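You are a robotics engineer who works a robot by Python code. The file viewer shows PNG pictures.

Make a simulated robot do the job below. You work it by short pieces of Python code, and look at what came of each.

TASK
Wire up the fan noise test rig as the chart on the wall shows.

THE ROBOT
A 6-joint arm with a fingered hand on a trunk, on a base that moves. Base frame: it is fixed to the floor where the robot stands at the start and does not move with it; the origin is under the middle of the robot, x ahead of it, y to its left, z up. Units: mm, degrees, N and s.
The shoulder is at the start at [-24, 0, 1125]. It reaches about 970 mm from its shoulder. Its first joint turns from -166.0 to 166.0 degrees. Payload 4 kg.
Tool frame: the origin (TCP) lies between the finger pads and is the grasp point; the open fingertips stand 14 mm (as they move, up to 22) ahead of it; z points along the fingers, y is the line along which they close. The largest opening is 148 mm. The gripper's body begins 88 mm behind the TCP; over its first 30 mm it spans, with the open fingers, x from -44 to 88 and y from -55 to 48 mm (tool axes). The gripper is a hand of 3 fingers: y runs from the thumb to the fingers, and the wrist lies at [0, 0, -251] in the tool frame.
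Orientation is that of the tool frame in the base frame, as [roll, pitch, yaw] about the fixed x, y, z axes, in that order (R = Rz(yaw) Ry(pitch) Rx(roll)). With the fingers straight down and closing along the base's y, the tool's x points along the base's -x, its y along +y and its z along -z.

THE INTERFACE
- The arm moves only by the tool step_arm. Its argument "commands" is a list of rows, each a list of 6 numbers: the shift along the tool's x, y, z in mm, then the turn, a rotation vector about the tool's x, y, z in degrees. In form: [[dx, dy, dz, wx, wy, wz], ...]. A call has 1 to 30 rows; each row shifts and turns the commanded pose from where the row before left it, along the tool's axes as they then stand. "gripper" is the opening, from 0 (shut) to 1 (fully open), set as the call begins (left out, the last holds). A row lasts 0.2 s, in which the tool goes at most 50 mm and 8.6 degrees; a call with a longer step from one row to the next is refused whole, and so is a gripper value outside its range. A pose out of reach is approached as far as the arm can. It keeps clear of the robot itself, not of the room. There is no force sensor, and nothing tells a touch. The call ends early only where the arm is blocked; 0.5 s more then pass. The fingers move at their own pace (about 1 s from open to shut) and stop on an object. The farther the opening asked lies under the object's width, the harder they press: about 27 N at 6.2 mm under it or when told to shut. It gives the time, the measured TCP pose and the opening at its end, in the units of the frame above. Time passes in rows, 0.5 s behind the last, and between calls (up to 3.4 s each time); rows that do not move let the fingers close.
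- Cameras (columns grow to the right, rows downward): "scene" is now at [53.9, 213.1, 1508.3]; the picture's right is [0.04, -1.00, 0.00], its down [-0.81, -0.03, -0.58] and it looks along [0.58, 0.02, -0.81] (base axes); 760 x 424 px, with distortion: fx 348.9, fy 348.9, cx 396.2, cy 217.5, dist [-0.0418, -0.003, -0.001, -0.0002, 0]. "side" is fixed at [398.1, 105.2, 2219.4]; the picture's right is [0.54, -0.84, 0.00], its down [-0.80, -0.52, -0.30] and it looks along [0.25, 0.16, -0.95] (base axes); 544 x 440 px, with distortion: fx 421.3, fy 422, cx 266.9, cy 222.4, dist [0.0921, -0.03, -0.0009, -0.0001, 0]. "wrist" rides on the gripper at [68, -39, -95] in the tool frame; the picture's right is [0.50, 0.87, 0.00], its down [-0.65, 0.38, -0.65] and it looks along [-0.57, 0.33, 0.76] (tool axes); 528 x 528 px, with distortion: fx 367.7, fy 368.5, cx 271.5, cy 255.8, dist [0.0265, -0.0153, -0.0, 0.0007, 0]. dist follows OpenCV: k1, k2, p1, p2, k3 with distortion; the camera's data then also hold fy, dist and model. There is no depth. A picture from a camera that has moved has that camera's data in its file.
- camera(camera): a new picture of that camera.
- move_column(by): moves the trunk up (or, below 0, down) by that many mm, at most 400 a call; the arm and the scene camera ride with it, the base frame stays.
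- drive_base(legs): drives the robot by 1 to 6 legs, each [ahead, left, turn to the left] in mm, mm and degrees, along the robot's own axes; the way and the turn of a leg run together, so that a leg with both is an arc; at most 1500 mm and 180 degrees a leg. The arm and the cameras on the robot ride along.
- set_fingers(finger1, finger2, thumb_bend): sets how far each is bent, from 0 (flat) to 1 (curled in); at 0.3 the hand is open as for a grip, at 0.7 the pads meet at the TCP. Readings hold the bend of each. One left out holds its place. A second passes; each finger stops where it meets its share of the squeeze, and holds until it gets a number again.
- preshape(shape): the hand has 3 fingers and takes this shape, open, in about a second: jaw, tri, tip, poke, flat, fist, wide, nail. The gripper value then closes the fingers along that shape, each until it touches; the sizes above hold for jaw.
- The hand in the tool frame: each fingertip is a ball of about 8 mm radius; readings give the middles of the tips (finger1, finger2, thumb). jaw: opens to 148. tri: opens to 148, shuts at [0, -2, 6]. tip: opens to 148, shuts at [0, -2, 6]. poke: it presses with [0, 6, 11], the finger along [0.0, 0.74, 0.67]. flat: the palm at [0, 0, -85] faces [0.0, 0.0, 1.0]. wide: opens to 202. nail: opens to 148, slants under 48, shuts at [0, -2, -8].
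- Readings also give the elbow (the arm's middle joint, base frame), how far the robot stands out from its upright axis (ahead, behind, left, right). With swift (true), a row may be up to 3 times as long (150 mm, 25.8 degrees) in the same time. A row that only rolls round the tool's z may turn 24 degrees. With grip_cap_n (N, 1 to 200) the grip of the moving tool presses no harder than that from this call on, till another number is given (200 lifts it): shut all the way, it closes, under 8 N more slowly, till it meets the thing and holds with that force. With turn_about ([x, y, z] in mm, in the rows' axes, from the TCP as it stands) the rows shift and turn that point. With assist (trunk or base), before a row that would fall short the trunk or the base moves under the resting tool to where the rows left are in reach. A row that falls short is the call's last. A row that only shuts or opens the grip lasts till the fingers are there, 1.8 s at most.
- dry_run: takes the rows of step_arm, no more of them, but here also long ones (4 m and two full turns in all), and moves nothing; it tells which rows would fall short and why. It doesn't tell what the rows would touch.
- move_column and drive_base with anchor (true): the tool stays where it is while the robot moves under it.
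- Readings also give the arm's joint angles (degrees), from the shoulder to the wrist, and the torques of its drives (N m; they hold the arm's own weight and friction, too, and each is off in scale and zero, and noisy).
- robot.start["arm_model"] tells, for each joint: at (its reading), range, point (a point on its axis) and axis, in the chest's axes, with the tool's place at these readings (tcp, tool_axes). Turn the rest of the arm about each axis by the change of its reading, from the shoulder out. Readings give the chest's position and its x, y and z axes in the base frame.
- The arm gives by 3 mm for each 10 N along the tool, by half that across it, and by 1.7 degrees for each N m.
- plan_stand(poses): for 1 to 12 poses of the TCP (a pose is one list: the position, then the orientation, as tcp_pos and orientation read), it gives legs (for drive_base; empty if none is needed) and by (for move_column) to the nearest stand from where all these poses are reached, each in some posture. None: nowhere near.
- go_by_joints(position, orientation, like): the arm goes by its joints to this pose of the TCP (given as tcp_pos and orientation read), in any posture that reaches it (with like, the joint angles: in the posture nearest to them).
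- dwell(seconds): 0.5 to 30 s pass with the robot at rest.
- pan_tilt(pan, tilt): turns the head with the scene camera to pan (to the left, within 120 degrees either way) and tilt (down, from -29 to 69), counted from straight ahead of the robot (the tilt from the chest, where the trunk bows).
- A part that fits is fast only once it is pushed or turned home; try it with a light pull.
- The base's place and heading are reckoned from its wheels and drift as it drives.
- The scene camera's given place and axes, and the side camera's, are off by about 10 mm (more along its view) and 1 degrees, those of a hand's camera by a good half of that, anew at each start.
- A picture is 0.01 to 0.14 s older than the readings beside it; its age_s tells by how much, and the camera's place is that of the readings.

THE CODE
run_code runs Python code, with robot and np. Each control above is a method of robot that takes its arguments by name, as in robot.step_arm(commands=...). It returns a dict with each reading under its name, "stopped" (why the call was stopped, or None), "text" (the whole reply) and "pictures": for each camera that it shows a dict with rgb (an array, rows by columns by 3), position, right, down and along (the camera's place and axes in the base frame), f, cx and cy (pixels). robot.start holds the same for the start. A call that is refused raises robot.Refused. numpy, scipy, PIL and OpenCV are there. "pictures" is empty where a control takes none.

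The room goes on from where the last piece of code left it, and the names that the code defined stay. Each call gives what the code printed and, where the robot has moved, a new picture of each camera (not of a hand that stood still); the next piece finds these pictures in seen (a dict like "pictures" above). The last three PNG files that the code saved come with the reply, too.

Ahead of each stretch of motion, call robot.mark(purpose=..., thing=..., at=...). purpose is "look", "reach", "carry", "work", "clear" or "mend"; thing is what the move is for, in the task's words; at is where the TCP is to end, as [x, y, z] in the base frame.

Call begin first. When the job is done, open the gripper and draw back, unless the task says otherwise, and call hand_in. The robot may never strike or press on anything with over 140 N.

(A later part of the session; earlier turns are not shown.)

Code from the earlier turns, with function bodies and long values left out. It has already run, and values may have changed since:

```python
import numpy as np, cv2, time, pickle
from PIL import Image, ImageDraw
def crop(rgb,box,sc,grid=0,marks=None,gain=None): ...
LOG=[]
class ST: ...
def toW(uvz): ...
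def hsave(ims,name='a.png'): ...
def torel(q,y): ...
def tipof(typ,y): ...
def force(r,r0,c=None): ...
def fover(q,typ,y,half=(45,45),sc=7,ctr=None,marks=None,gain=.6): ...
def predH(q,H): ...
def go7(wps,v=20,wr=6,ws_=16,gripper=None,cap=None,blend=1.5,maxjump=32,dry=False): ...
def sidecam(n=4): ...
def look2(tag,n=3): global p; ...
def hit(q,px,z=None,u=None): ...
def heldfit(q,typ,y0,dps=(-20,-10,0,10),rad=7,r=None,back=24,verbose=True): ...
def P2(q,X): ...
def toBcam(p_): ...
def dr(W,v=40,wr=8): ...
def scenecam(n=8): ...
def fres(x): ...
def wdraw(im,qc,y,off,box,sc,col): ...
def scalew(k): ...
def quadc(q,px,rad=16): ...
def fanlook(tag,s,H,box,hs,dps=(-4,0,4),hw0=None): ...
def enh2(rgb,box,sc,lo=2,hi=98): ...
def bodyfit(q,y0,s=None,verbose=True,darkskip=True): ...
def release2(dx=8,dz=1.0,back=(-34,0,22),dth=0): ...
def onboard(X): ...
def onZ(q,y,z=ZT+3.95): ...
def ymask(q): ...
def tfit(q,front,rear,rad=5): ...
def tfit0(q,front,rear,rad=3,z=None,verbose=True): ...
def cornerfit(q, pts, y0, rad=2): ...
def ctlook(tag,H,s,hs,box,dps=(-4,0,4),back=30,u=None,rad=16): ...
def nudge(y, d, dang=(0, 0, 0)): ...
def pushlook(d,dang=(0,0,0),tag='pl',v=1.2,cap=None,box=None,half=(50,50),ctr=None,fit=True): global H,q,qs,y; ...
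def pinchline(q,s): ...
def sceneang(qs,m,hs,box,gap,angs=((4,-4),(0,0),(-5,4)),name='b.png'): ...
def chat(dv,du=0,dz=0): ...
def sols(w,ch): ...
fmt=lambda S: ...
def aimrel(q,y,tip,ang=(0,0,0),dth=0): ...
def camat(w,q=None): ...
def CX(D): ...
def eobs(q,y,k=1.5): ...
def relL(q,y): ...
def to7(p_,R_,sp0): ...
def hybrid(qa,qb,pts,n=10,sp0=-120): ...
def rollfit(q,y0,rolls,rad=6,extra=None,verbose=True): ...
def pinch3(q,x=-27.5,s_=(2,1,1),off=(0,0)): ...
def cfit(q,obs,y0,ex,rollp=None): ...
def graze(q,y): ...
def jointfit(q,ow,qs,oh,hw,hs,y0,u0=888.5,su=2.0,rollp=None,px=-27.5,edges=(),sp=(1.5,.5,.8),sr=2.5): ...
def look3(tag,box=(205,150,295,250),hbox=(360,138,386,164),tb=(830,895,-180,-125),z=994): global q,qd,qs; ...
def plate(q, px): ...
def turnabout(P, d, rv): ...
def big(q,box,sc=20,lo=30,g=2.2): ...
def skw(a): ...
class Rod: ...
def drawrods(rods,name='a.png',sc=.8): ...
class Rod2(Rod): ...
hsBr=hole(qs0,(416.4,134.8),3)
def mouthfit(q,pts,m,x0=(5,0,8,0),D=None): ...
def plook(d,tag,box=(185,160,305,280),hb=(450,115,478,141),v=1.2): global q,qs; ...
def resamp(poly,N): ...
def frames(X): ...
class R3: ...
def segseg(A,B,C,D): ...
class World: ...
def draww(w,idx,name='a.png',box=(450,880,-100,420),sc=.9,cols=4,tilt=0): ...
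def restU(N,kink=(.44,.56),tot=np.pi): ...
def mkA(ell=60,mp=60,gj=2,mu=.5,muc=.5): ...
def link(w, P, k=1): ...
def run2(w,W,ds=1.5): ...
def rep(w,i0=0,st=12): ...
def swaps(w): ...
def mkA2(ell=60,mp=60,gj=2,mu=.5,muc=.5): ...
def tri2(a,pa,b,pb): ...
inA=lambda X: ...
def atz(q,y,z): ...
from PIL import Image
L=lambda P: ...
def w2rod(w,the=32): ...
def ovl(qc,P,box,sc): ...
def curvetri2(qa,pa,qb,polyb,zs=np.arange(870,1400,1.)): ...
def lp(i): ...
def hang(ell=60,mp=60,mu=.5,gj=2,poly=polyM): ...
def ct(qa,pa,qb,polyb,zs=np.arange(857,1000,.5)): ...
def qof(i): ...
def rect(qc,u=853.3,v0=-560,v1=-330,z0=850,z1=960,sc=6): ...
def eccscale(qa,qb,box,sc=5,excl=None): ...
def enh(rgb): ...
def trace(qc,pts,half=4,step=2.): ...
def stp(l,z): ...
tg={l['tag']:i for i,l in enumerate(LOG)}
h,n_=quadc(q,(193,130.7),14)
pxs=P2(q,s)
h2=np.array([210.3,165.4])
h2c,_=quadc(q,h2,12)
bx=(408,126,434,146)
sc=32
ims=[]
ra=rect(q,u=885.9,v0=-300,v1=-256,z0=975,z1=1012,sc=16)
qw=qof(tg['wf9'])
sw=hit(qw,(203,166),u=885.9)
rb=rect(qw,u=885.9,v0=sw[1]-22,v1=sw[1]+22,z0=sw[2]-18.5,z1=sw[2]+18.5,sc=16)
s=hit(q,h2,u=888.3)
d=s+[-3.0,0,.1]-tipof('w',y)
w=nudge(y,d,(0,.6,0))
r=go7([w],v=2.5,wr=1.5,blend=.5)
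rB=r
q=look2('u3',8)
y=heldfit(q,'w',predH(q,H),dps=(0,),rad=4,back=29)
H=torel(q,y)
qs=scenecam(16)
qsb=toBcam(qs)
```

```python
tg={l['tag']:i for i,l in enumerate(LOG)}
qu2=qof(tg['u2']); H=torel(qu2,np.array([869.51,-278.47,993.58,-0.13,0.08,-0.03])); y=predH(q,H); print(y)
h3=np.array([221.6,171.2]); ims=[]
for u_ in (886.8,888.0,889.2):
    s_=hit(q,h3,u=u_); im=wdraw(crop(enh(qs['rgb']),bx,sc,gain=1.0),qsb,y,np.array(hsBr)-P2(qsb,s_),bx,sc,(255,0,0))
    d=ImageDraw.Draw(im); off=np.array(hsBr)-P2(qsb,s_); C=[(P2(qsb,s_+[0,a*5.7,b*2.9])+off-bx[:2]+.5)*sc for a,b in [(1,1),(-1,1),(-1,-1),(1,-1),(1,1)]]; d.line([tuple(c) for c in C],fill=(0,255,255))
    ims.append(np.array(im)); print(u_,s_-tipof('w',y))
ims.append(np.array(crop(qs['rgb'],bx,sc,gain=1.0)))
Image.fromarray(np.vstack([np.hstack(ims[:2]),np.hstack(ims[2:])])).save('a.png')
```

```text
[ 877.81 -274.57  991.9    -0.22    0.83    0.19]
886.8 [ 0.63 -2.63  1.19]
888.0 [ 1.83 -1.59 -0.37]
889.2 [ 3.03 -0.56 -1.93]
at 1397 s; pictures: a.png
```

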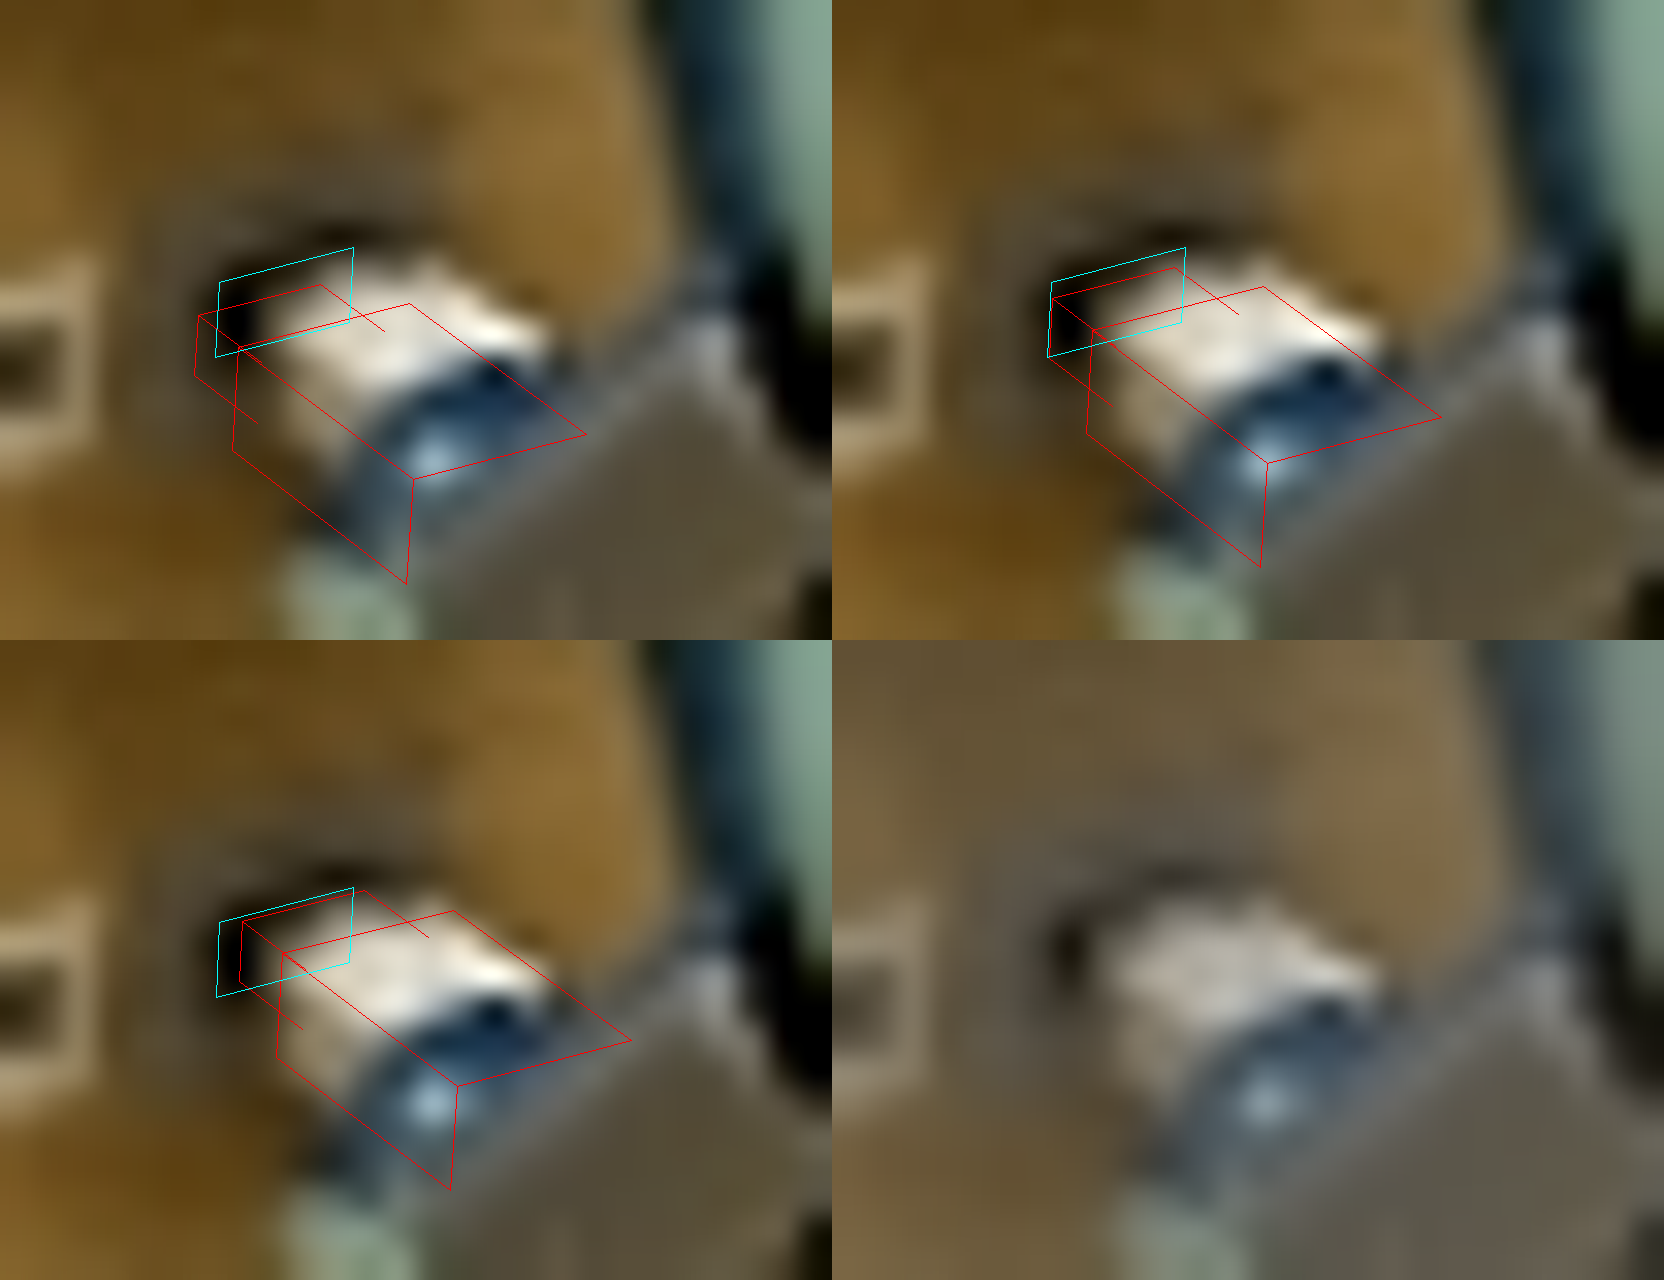

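```python
s=hit(q,h3,u=888.9); m=s.copy(); ST.box=(408,124,434,150)
robot.mark(purpose='work',thing=ST.thing,at=[float(a) for a in np.round(toW(ST.w[:3]+[19,0,0]),0)])
r=go7([ST.w+[.5,-.8,-1.4,0,0,0],ST.w+[1.6,-.8,-1.4,0,0,0],ST.w+[4.8,-.7,-1.2,0,0,0]],v=1.1,blend=.5,cap=20); print('F',np.round(force(r,rB)[0],1),r['fingertips'][:2])
q=look2('u4',10); qs=scenecam(12)
hsave([crop(enh(q['rgb']),(180,140,290,250),7.5,grid=5,gain=1.0),crop(enh(qs['rgb']),ST.box,31,gain=1.0)],'a.png'); pinchline(q,m)
```

```text
t 1398.6 7 rows; at [ 839.94 -275.76 1007.24   -0.11   45.7    -0.52] -120.0 err [ 0.81  1.13 -1.75  0.03 -0.    0.22] q [27.2, 20.6, 0.0, 75.4, -137.9, -36.9, -52.4]
F [1.5 0.1 0.4] [[7.2, 2.0, 1.5], [-6.9, 2.5, 2.9]]
pinch->socket [35.9 -0.7 -0.5] yaw -1.2 pitch -0.8 tips [[-36.2, -6.3, 1.2], [-35.6, 7.8, -0.2]]
at 1399 s; pictures: scene, wrist, side, a.png
```

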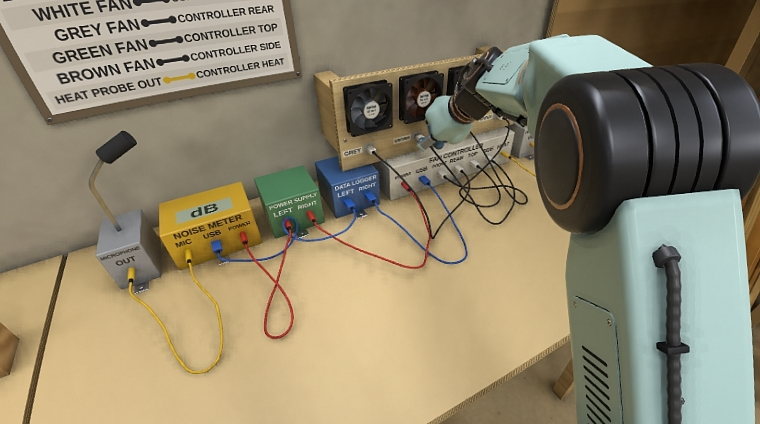

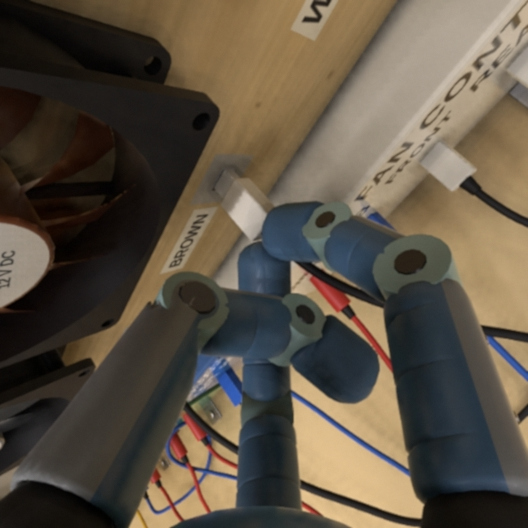

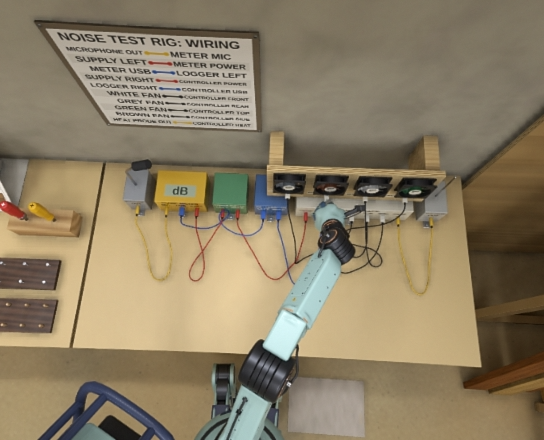

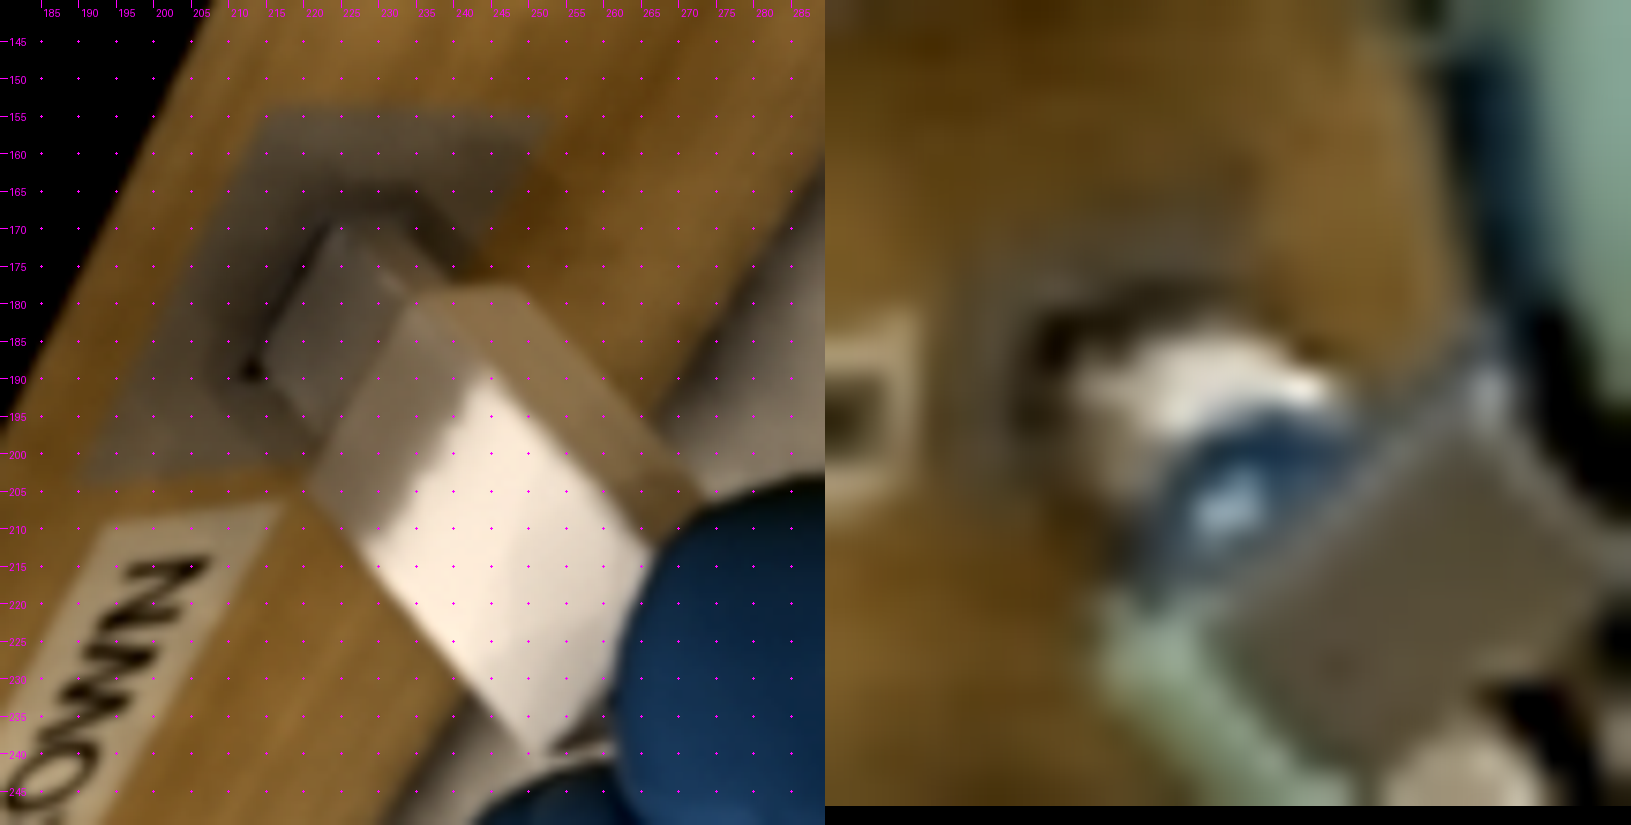

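```python
r=go7([ST.w+[.7,.4,.2,0,0,0],ST.w+[4.5,.5,.9,0,0,0]],v=1.2,blend=.5); print('F',np.round(force(r,rB)[0],1),r['fingertips'][:2])
q=look2('u5',10); qs=scenecam(12)
hsave([crop(enh(q['rgb']),(180,140,290,250),7.5,grid=5,gain=.8),crop(enh(qs['rgb']),ST.box,31,gain=1.0)],'a.png'); pinchline(q,m)
```

```text
t 1399.6 5 rows; at [ 844.44 -275.26 1008.14   -0.11   45.7    -0.52] -120.0 err [-0.15  0.29  0.67  0.03 -0.2   0.12] q [27.0, 21.0, 0.0, 74.4, -138.9, -37.3, -51.3]
F [ 5.6 -0.   0.1] [[7.1, 3.8, 1.4], [-6.8, 3.1, 3.5]]
pinch->socket [35.1 -0.7 -2.6] yaw -1.2 pitch -4.2 tips [[-36.1, -6.2, 3.1], [-34.1, 7.7, 2.1]]
at 1400 s; pictures: scene, wrist, side, a.png
```

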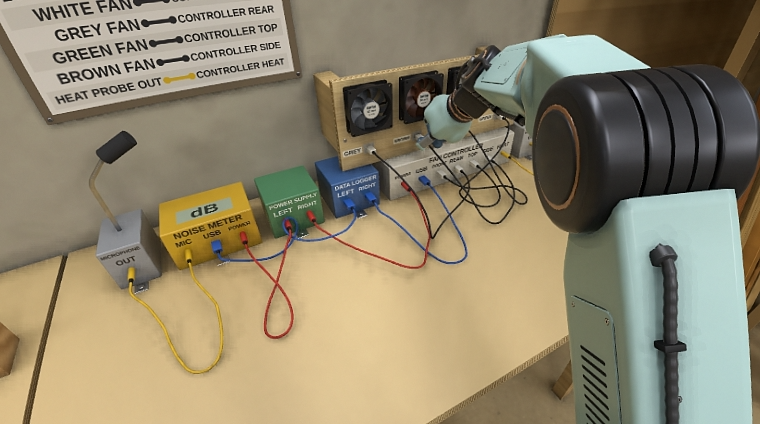

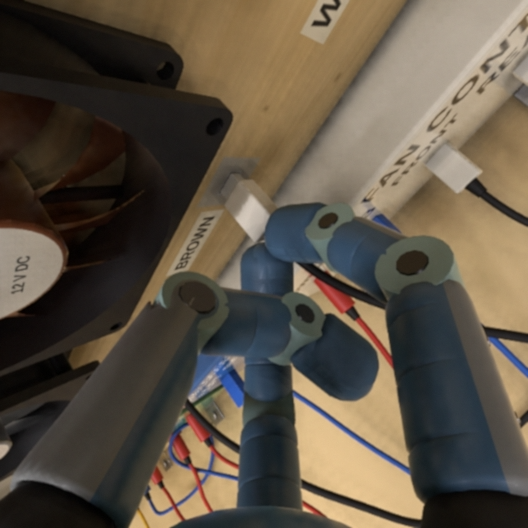

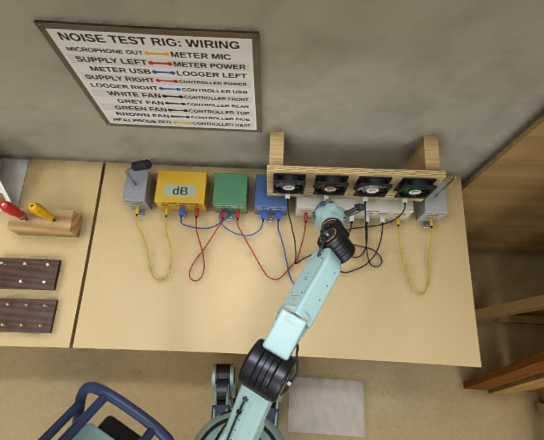

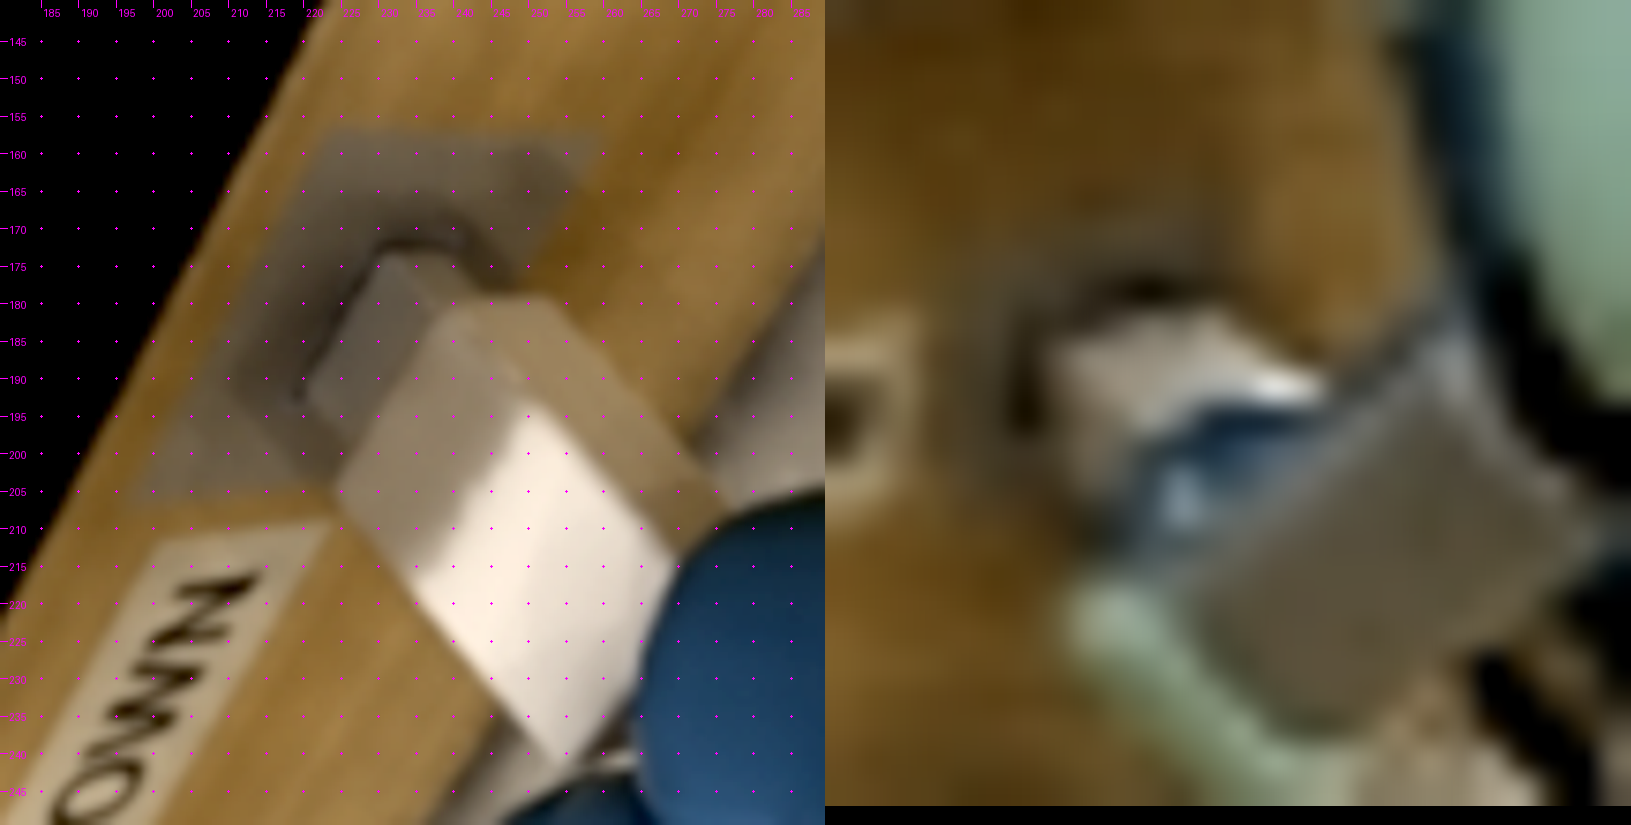

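```python
r=go7([ST.w+[5,0,.3,0,0,0]],v=1.2,blend=.5); print('F',np.round(force(r,rB)[0],1),r['fingertips'][:2])
q=look2('u6',10); qs=scenecam(12)
hsave([crop(enh(q['rgb']),(185,145,295,255),7.5,grid=5,gain=.8),crop(enh(qs['rgb']),ST.box,31,gain=1.0)],'a.png'); pinchline(q,m)
```

```text
t 1401.2 6 rows; at [ 849.44 -275.26 1008.44   -0.11   45.7    -0.52] -120.0 err [-1.65  1.1  -0.24  0.03 -0.1   0.22] q [26.7, 21.8, 0.0, 72.9, -139.6, -37.7, -50.3]
F [ 7.6 -0.5  0.2] [[7.9, 5.3, 1.5], [-6.7, 4.1, 3.0]]
pinch->socket [31.1 -0.1 -3.1] yaw -0.3 pitch -5.6 tips [[-32.1, -7.2, 3.2], [-30.1, 7.4, 2.9]]
at 1401 s; pictures: scene, wrist, side, a.png
```

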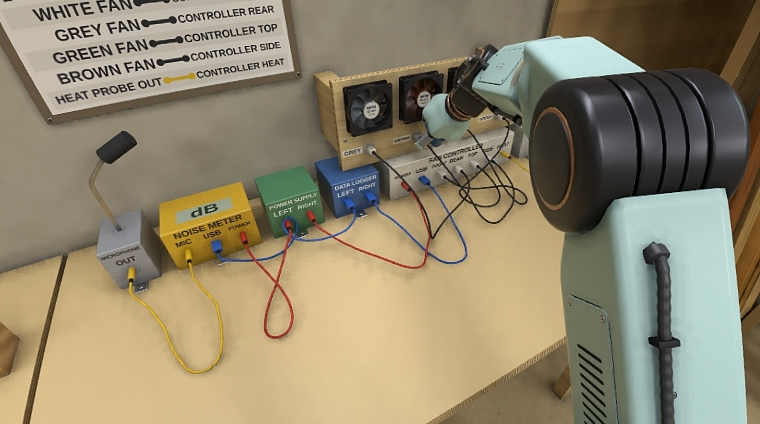

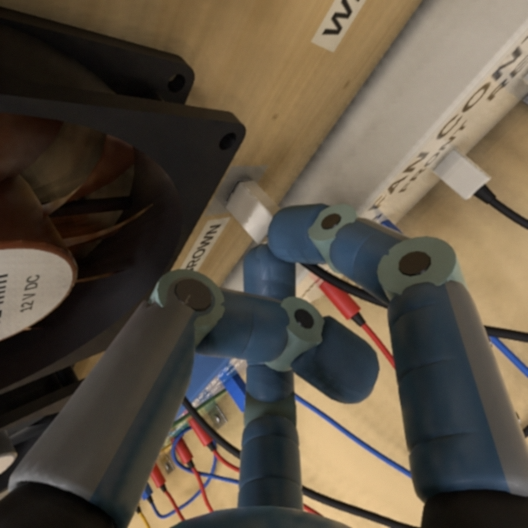

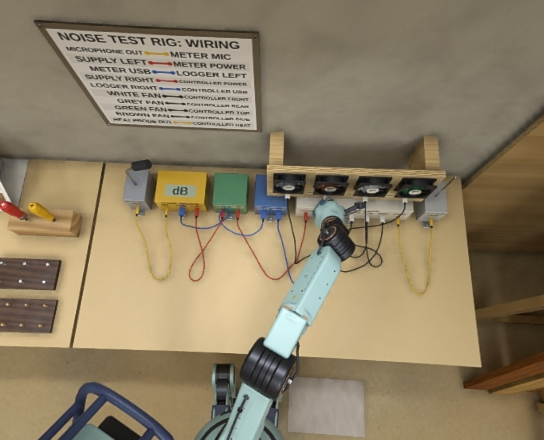

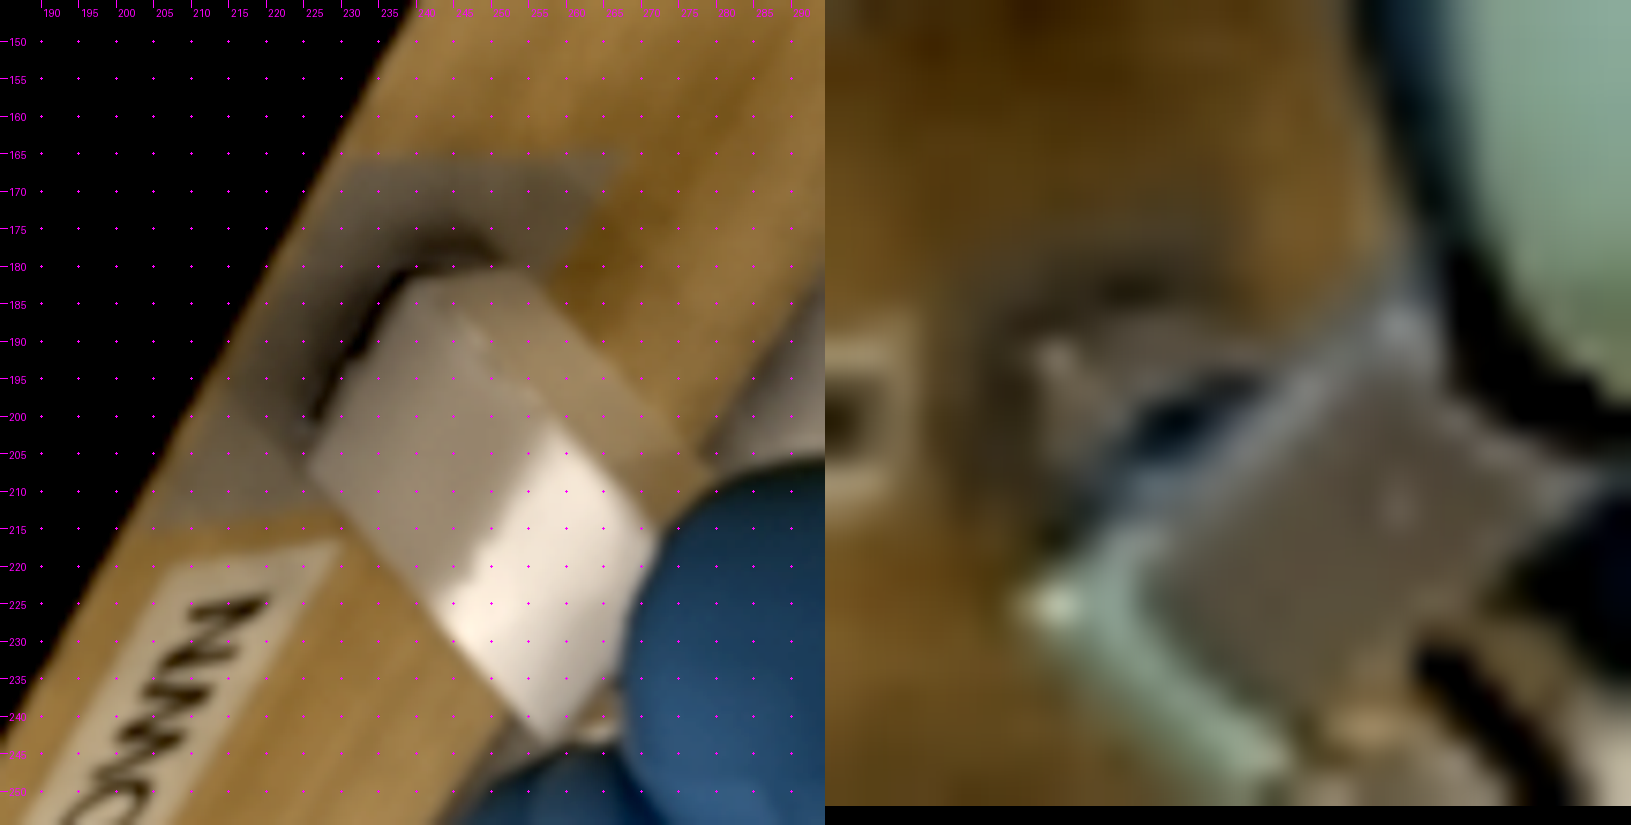

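```python
q6=q
r=go7([ST.w+[5,0,.1,0,0,0]],v=1.2,blend=.5); print('F',np.round(force(r,rB)[0],1),r['fingertips'][:2])
q=look2('u7',10); qs=scenecam(12)
hsave([crop(enh(q['rgb']),(190,150,300,260),7.5,grid=5,gain=.8),crop(enh(qs['rgb']),ST.box,31,gain=1.0)],'a.png'); pinchline(q,m)
```

```text
t 1402.6 6 rows; at [ 854.44 -275.26 1008.54   -0.11   45.7    -0.52] -120.0 err [-3.25  1.29  1.08  0.13 -0.3   0.22] q [26.6, 22.3, 0.0, 71.9, -140.4, -38.1, -49.5]
F [12.6 -0.8 -0.6] [[6.9, 6.0, 3.0], [-7.7, 5.6, 3.3]]
pinch->socket [28.2 -2.  -2. ] yaw -4.1 pitch -4.0 tips [[-28.4, -5.3, 2.0], [-28.0, 9.3, 2.0]]
at 1403 s; pictures: scene, wrist, side, a.png
```

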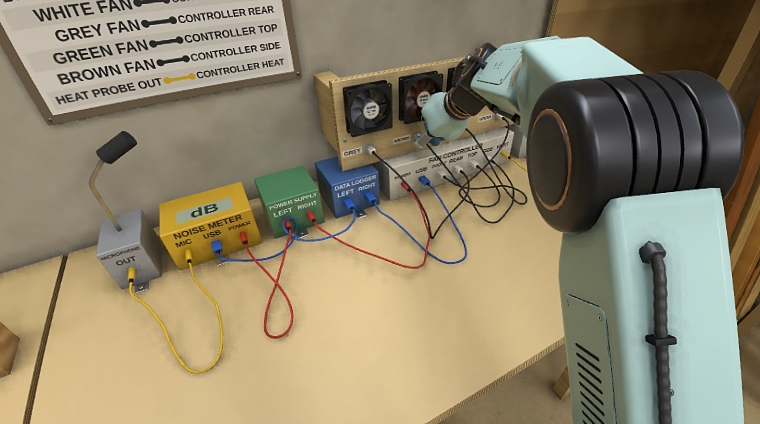

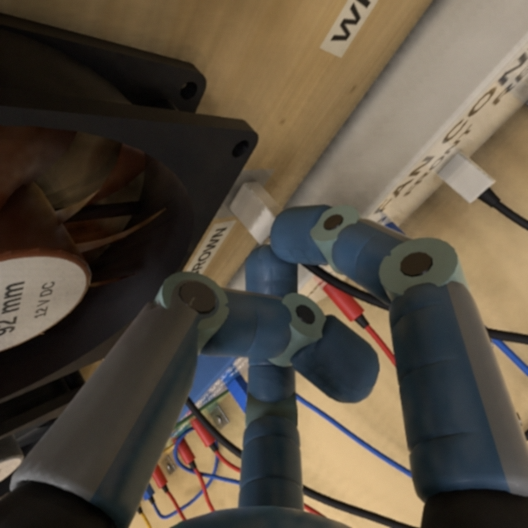

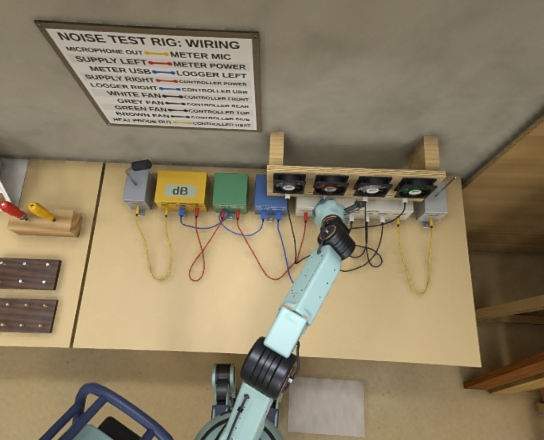

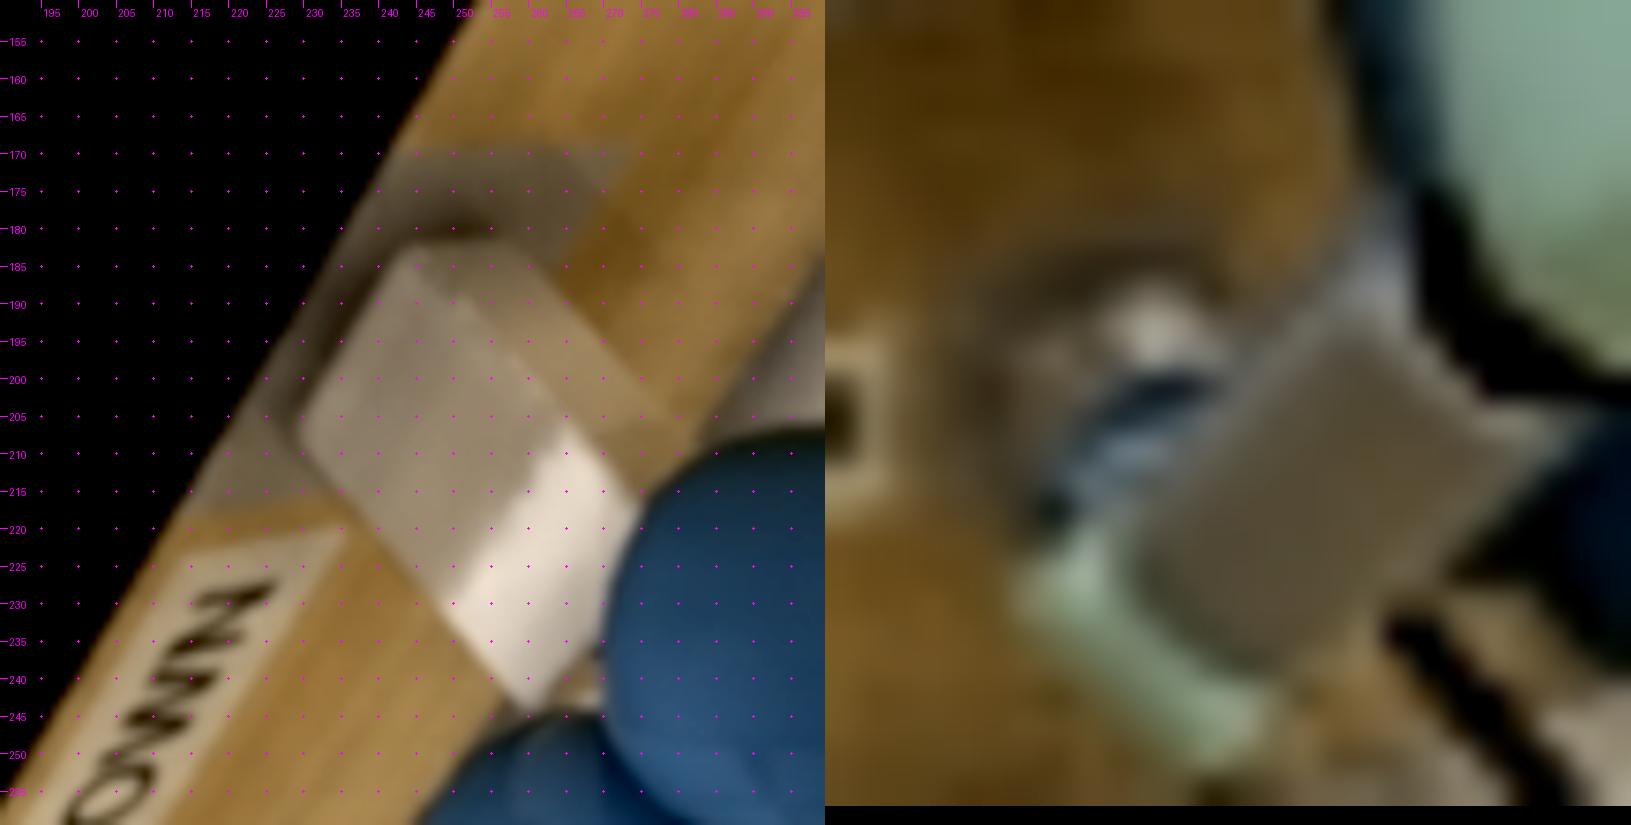

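```python
q7=q
r=go7([ST.w+[3,-.4,0,0,0,0]],v=1.2,blend=.5); print('F',np.round(force(r,rB)[0],1),r['fingertips'][:2])
q=look2('u8',10)
def rp(qc,c,u=888.9): return rect(qc,u=u,v0=c[1]-18,v1=c[1]+18,z0=c[2]-20,z1=c[2]+16,sc=12)[:430,:430]
tg={l['tag']:i for i,l in enumerate(LOG)}
A_=[rp(qq,m) for qq in (q6,q7,q)]+[rp(qof(tg['wfq4']),np.array([0,-394.5,989.]),888.3)]
Image.fromarray(enh(np.hstack(A_)*1.25)).save('a.png'); pinchline(q,m)
```

```text
t 1403.6 4 rows; at [ 857.44 -275.66 1008.54   -0.11   45.7    -0.52] -120.0 err [-5.33  1.26  1.69  0.13 -0.4   0.22] q [26.5, 22.6, 0.0, 71.2, -140.9, -38.4, -48.8]
F [17.6 -1.  -1.4] [[8.1, 6.2, 2.0], [-8.2, 6.6, 2.7]]
pinch->socket [28.4  0.7 -3. ] yaw 1.4 pitch -5.9 tips [[-28.5, -8.8, 3.4], [-28.3, 7.5, 2.5]]
at 1404 s; pictures: scene, wrist, side, a.png
```

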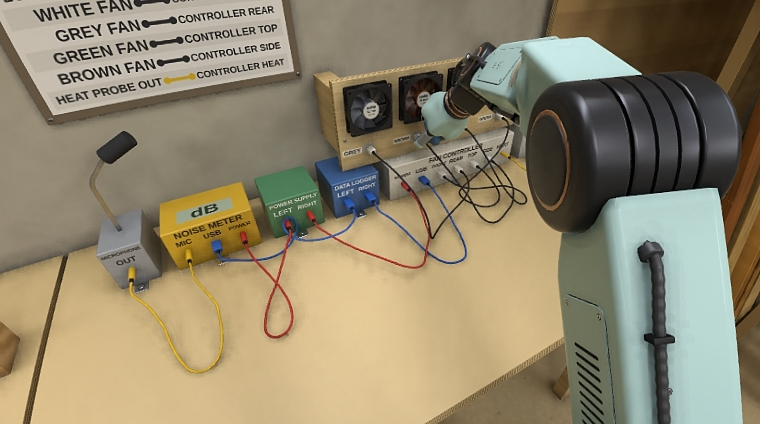

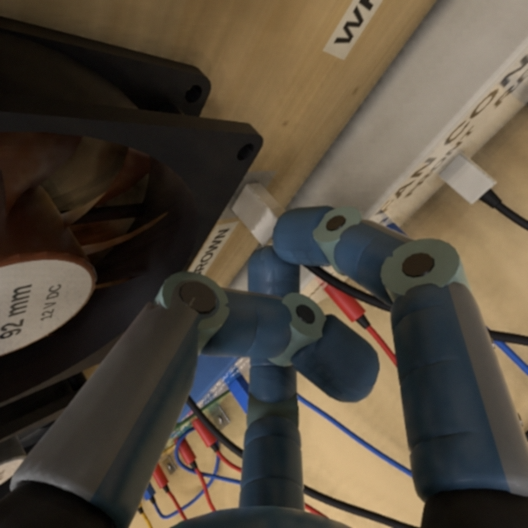

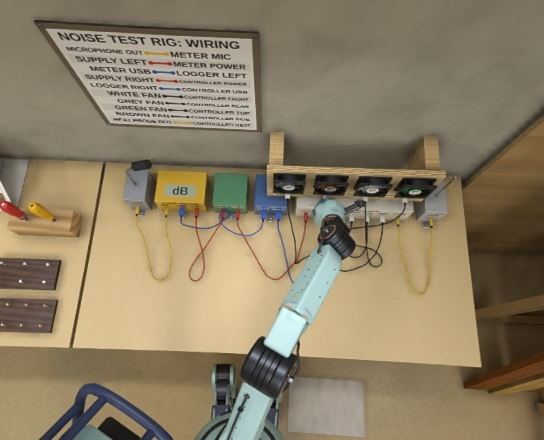

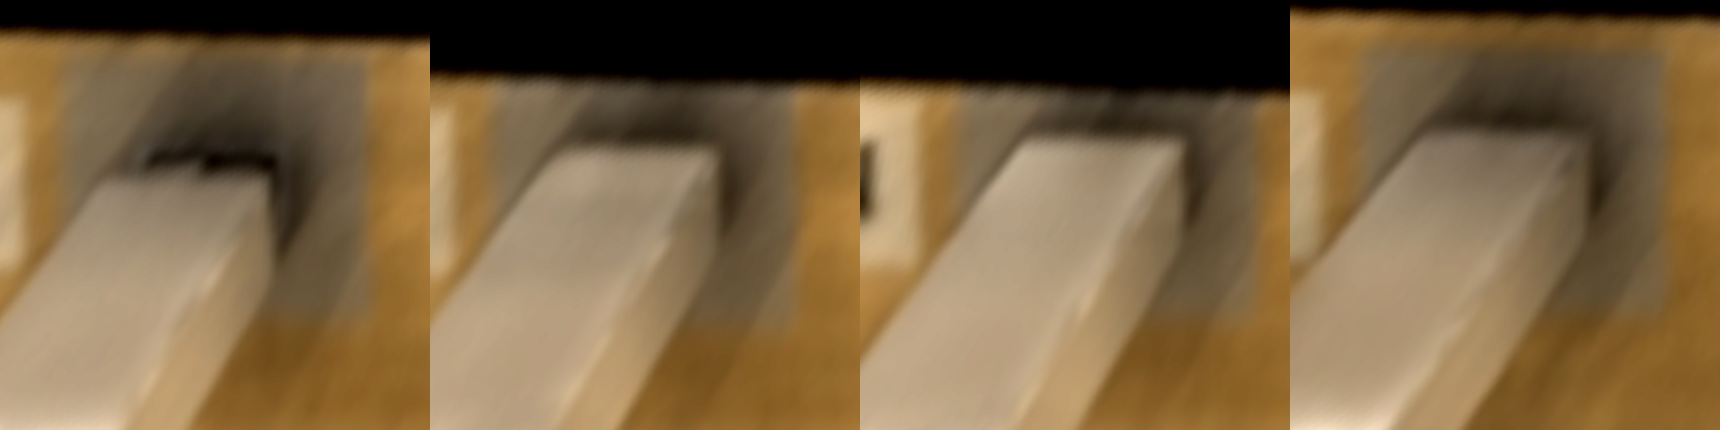

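```python
r=release2(dx=9,dz=.5,back=(-55,0,28))
q=look2('u9',10); qs=scenecam(10)
Image.fromarray(q['rgb']).resize((1320,1320),Image.LANCZOS).save('a.png')
crop(qs['rgb'],(330,100,560,250),6).save('b.png')
```

```text
t 1405.1 5 rows; at [ 848.44 -275.66 1008.04   -0.11   45.7    -0.52] -120.0 err [ 0.71  1.26 -0.45 -0.07 -0.    0.32] q [26.7, 21.7, 0.0, 73.1, -139.3, -37.4, -50.6]
[ 1.2  -0.61 -0.14] [[8.2, 3.8, 1.3], [-6.9, 4.2, 3.4]]
[[12.9, 8.2, 6.0], [-12.7, 8.1, 6.1], [0.3, 28.8, -41.5]]
t 1408.9 10 rows; at [ 793.44 -275.66 1036.04   -0.11   45.7    -0.52] -120.0 err [ 2.04 -0.52 -0.95 -0.07 -0.    0.32] q [30.2, 13.2, 0.0, 82.8, -135.2, -38.9, -56.2]
at 1409 s; pictures: scene, wrist, side, a.png, b.png
```

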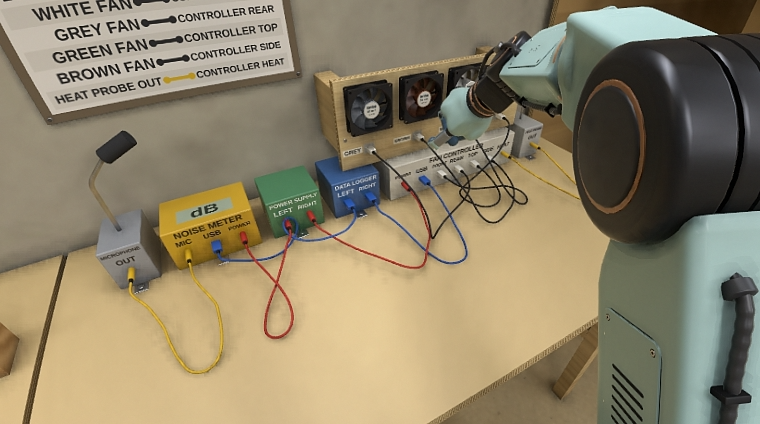

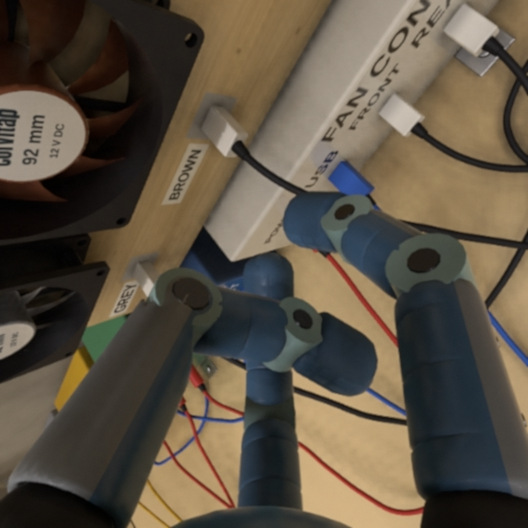

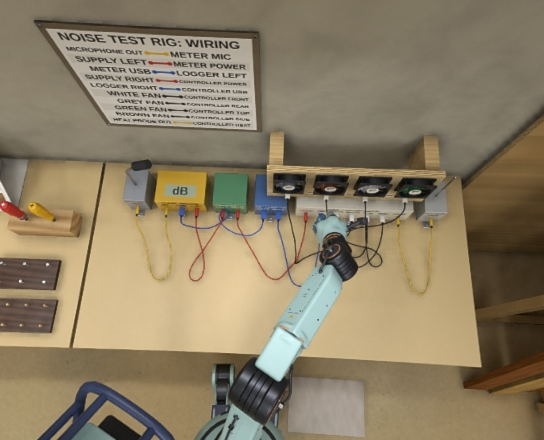

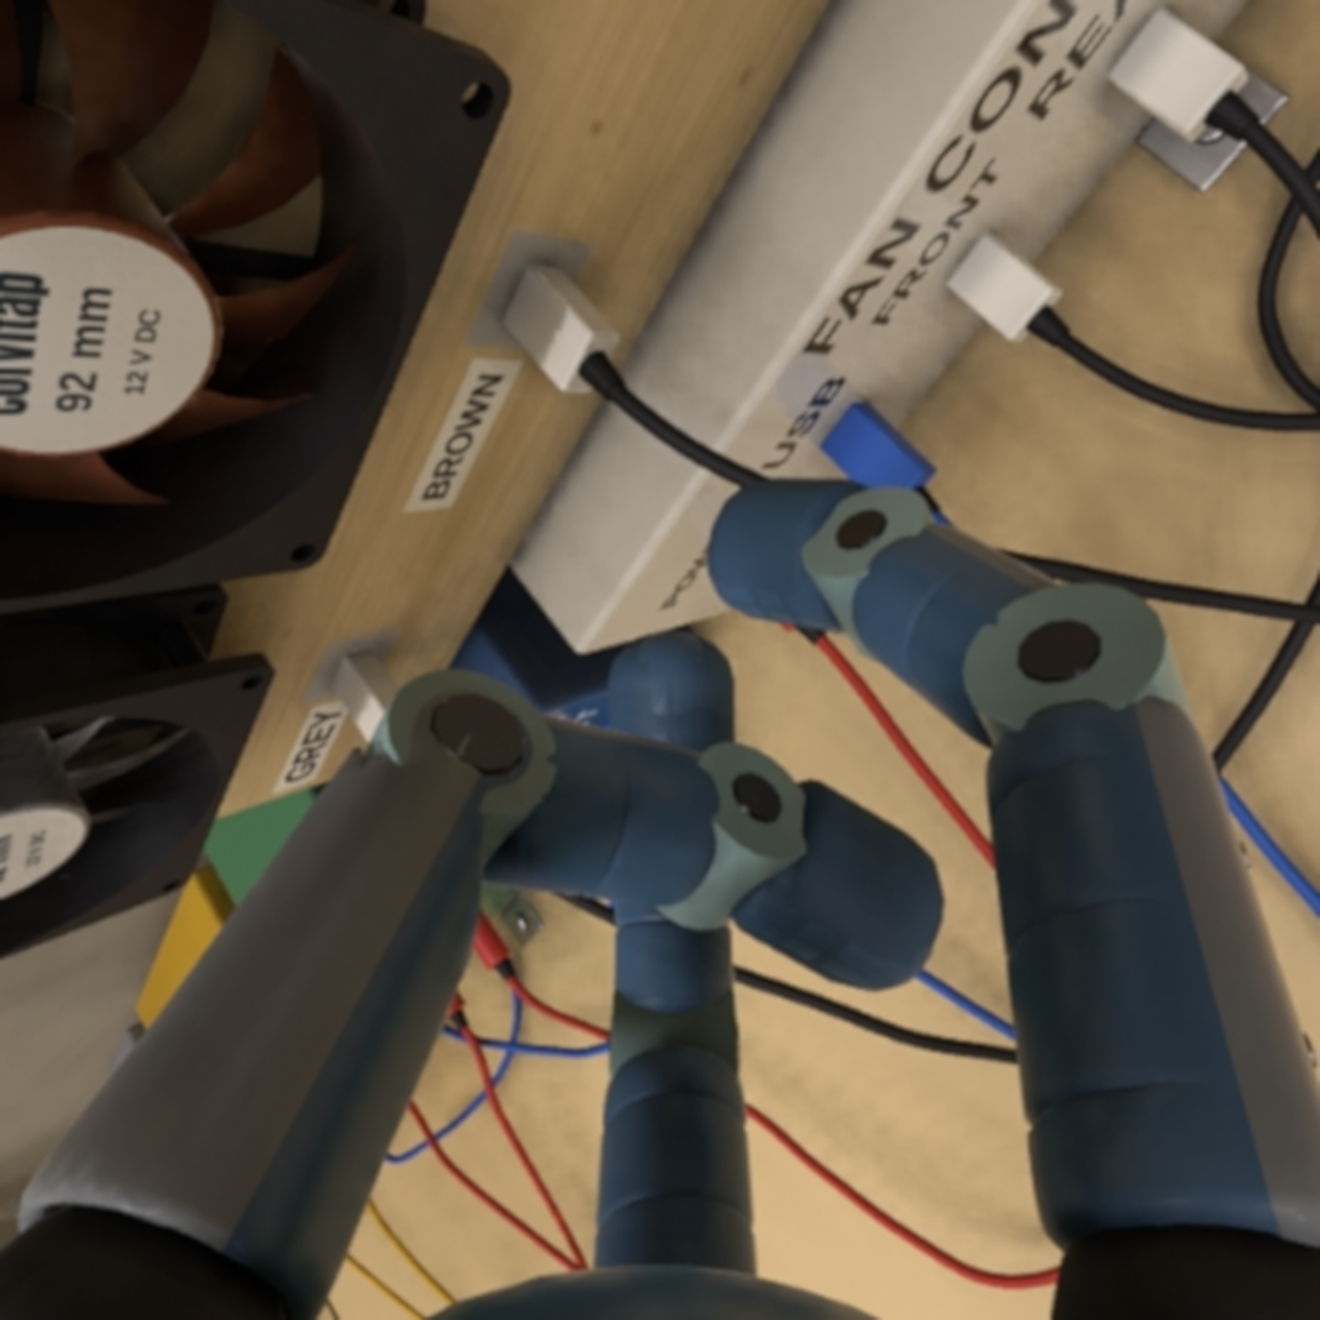

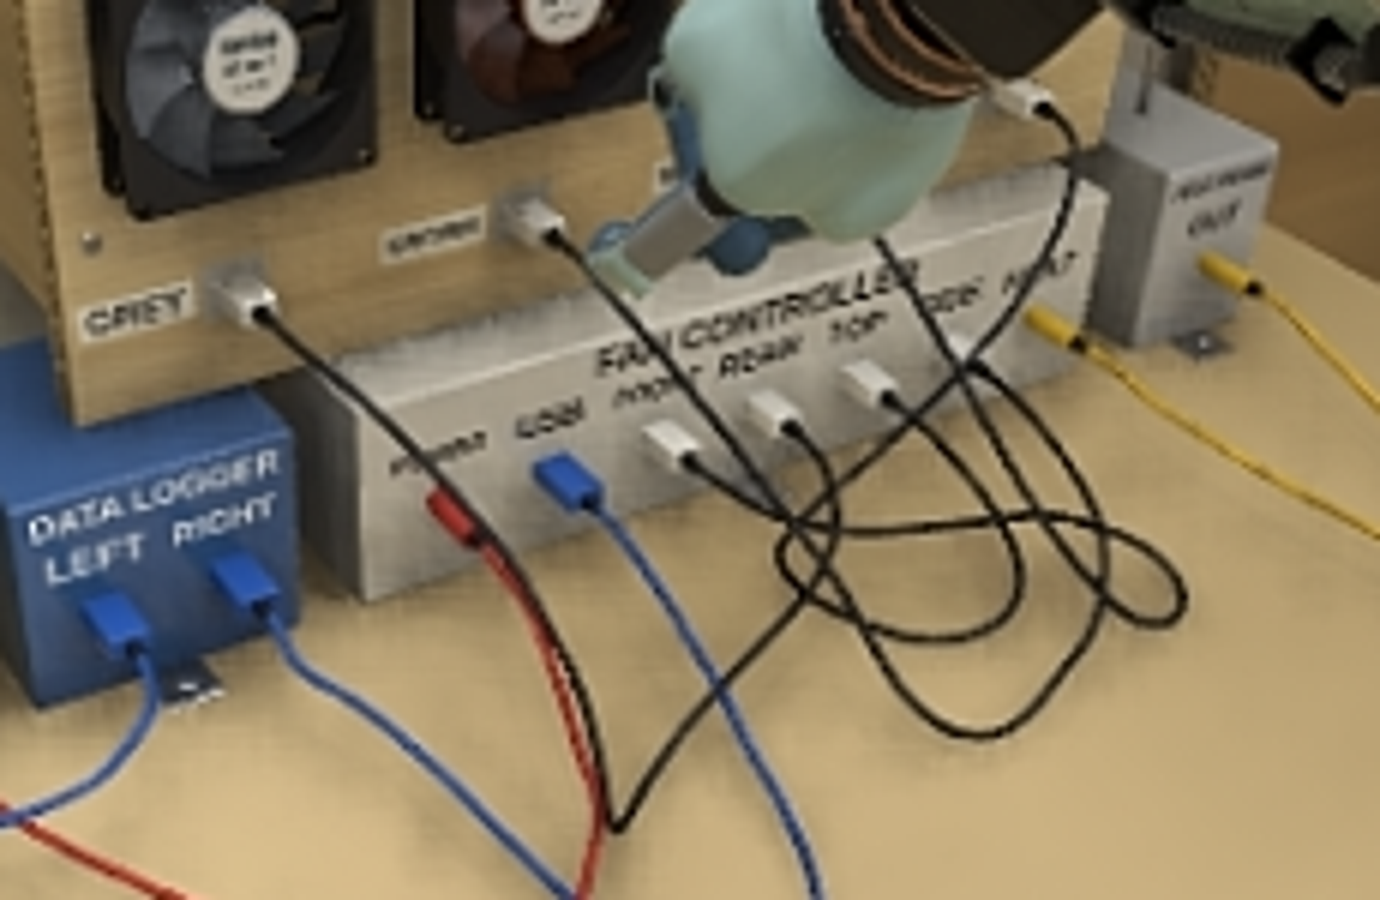

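```python
Wf=[(735,-290,1065,0,46,0)]; Wg=[(680,-360,1085,-3,47,0),(640,-430,1090,-6,48,0)]
dr(Wf+Wg,v=22)
robot.mark(purpose='clear',thing=ST.thing,at=[float(a) for a in np.round(toW(np.array(Wg[-1][:3],float)),0)])
r=go7(Wf,v=20,wr=5)
r=go7(Wg,v=22,wr=5,gripper=1.0); print(r['width'],r['fingertips'],r['stopped'])
q=look2('end',10); qs=scenecam(12); qd=sidecam(10)
Image.fromarray(q['rgb']).resize((1400,1400),Image.LANCZOS).save('a.png')
crop(qs['rgb'],(90,100,600,390),3.4).save('b.png')
crop(qd['rgb'],(20,10,480,310),3.7).save('c.png')
```

```text
12 [0.  2.7] q1 min 31.0 every row is in reach

t 1410.3 5 rows; at [ 735. -290. 1065.    0.   46.   -0.] -120.0 err [ 0.14  1.85 -2.56  0.02  0.2  -0.  ] q [36.6, 6.0, 0.0, 89.9, -130.4, -43.7, -62.8]
t 1412.6 9 rows; at [ 640. -430. 1090.   -6.   48.    0.] -120.0 err [ 1.27  1.93  0.14  0.12  0.1  -0.  ] q [57.1, 9.8, 0.0, 85.5, -122.1, -55.9, -74.3]
146.7 [[70.4, 41.3, 5.9], [-71.0, 40.8, 5.3], [-0.1, -82.9, 6.2]] None
at 1413 s; pictures: scene, wrist, side, a.png, b.png, c.png
```

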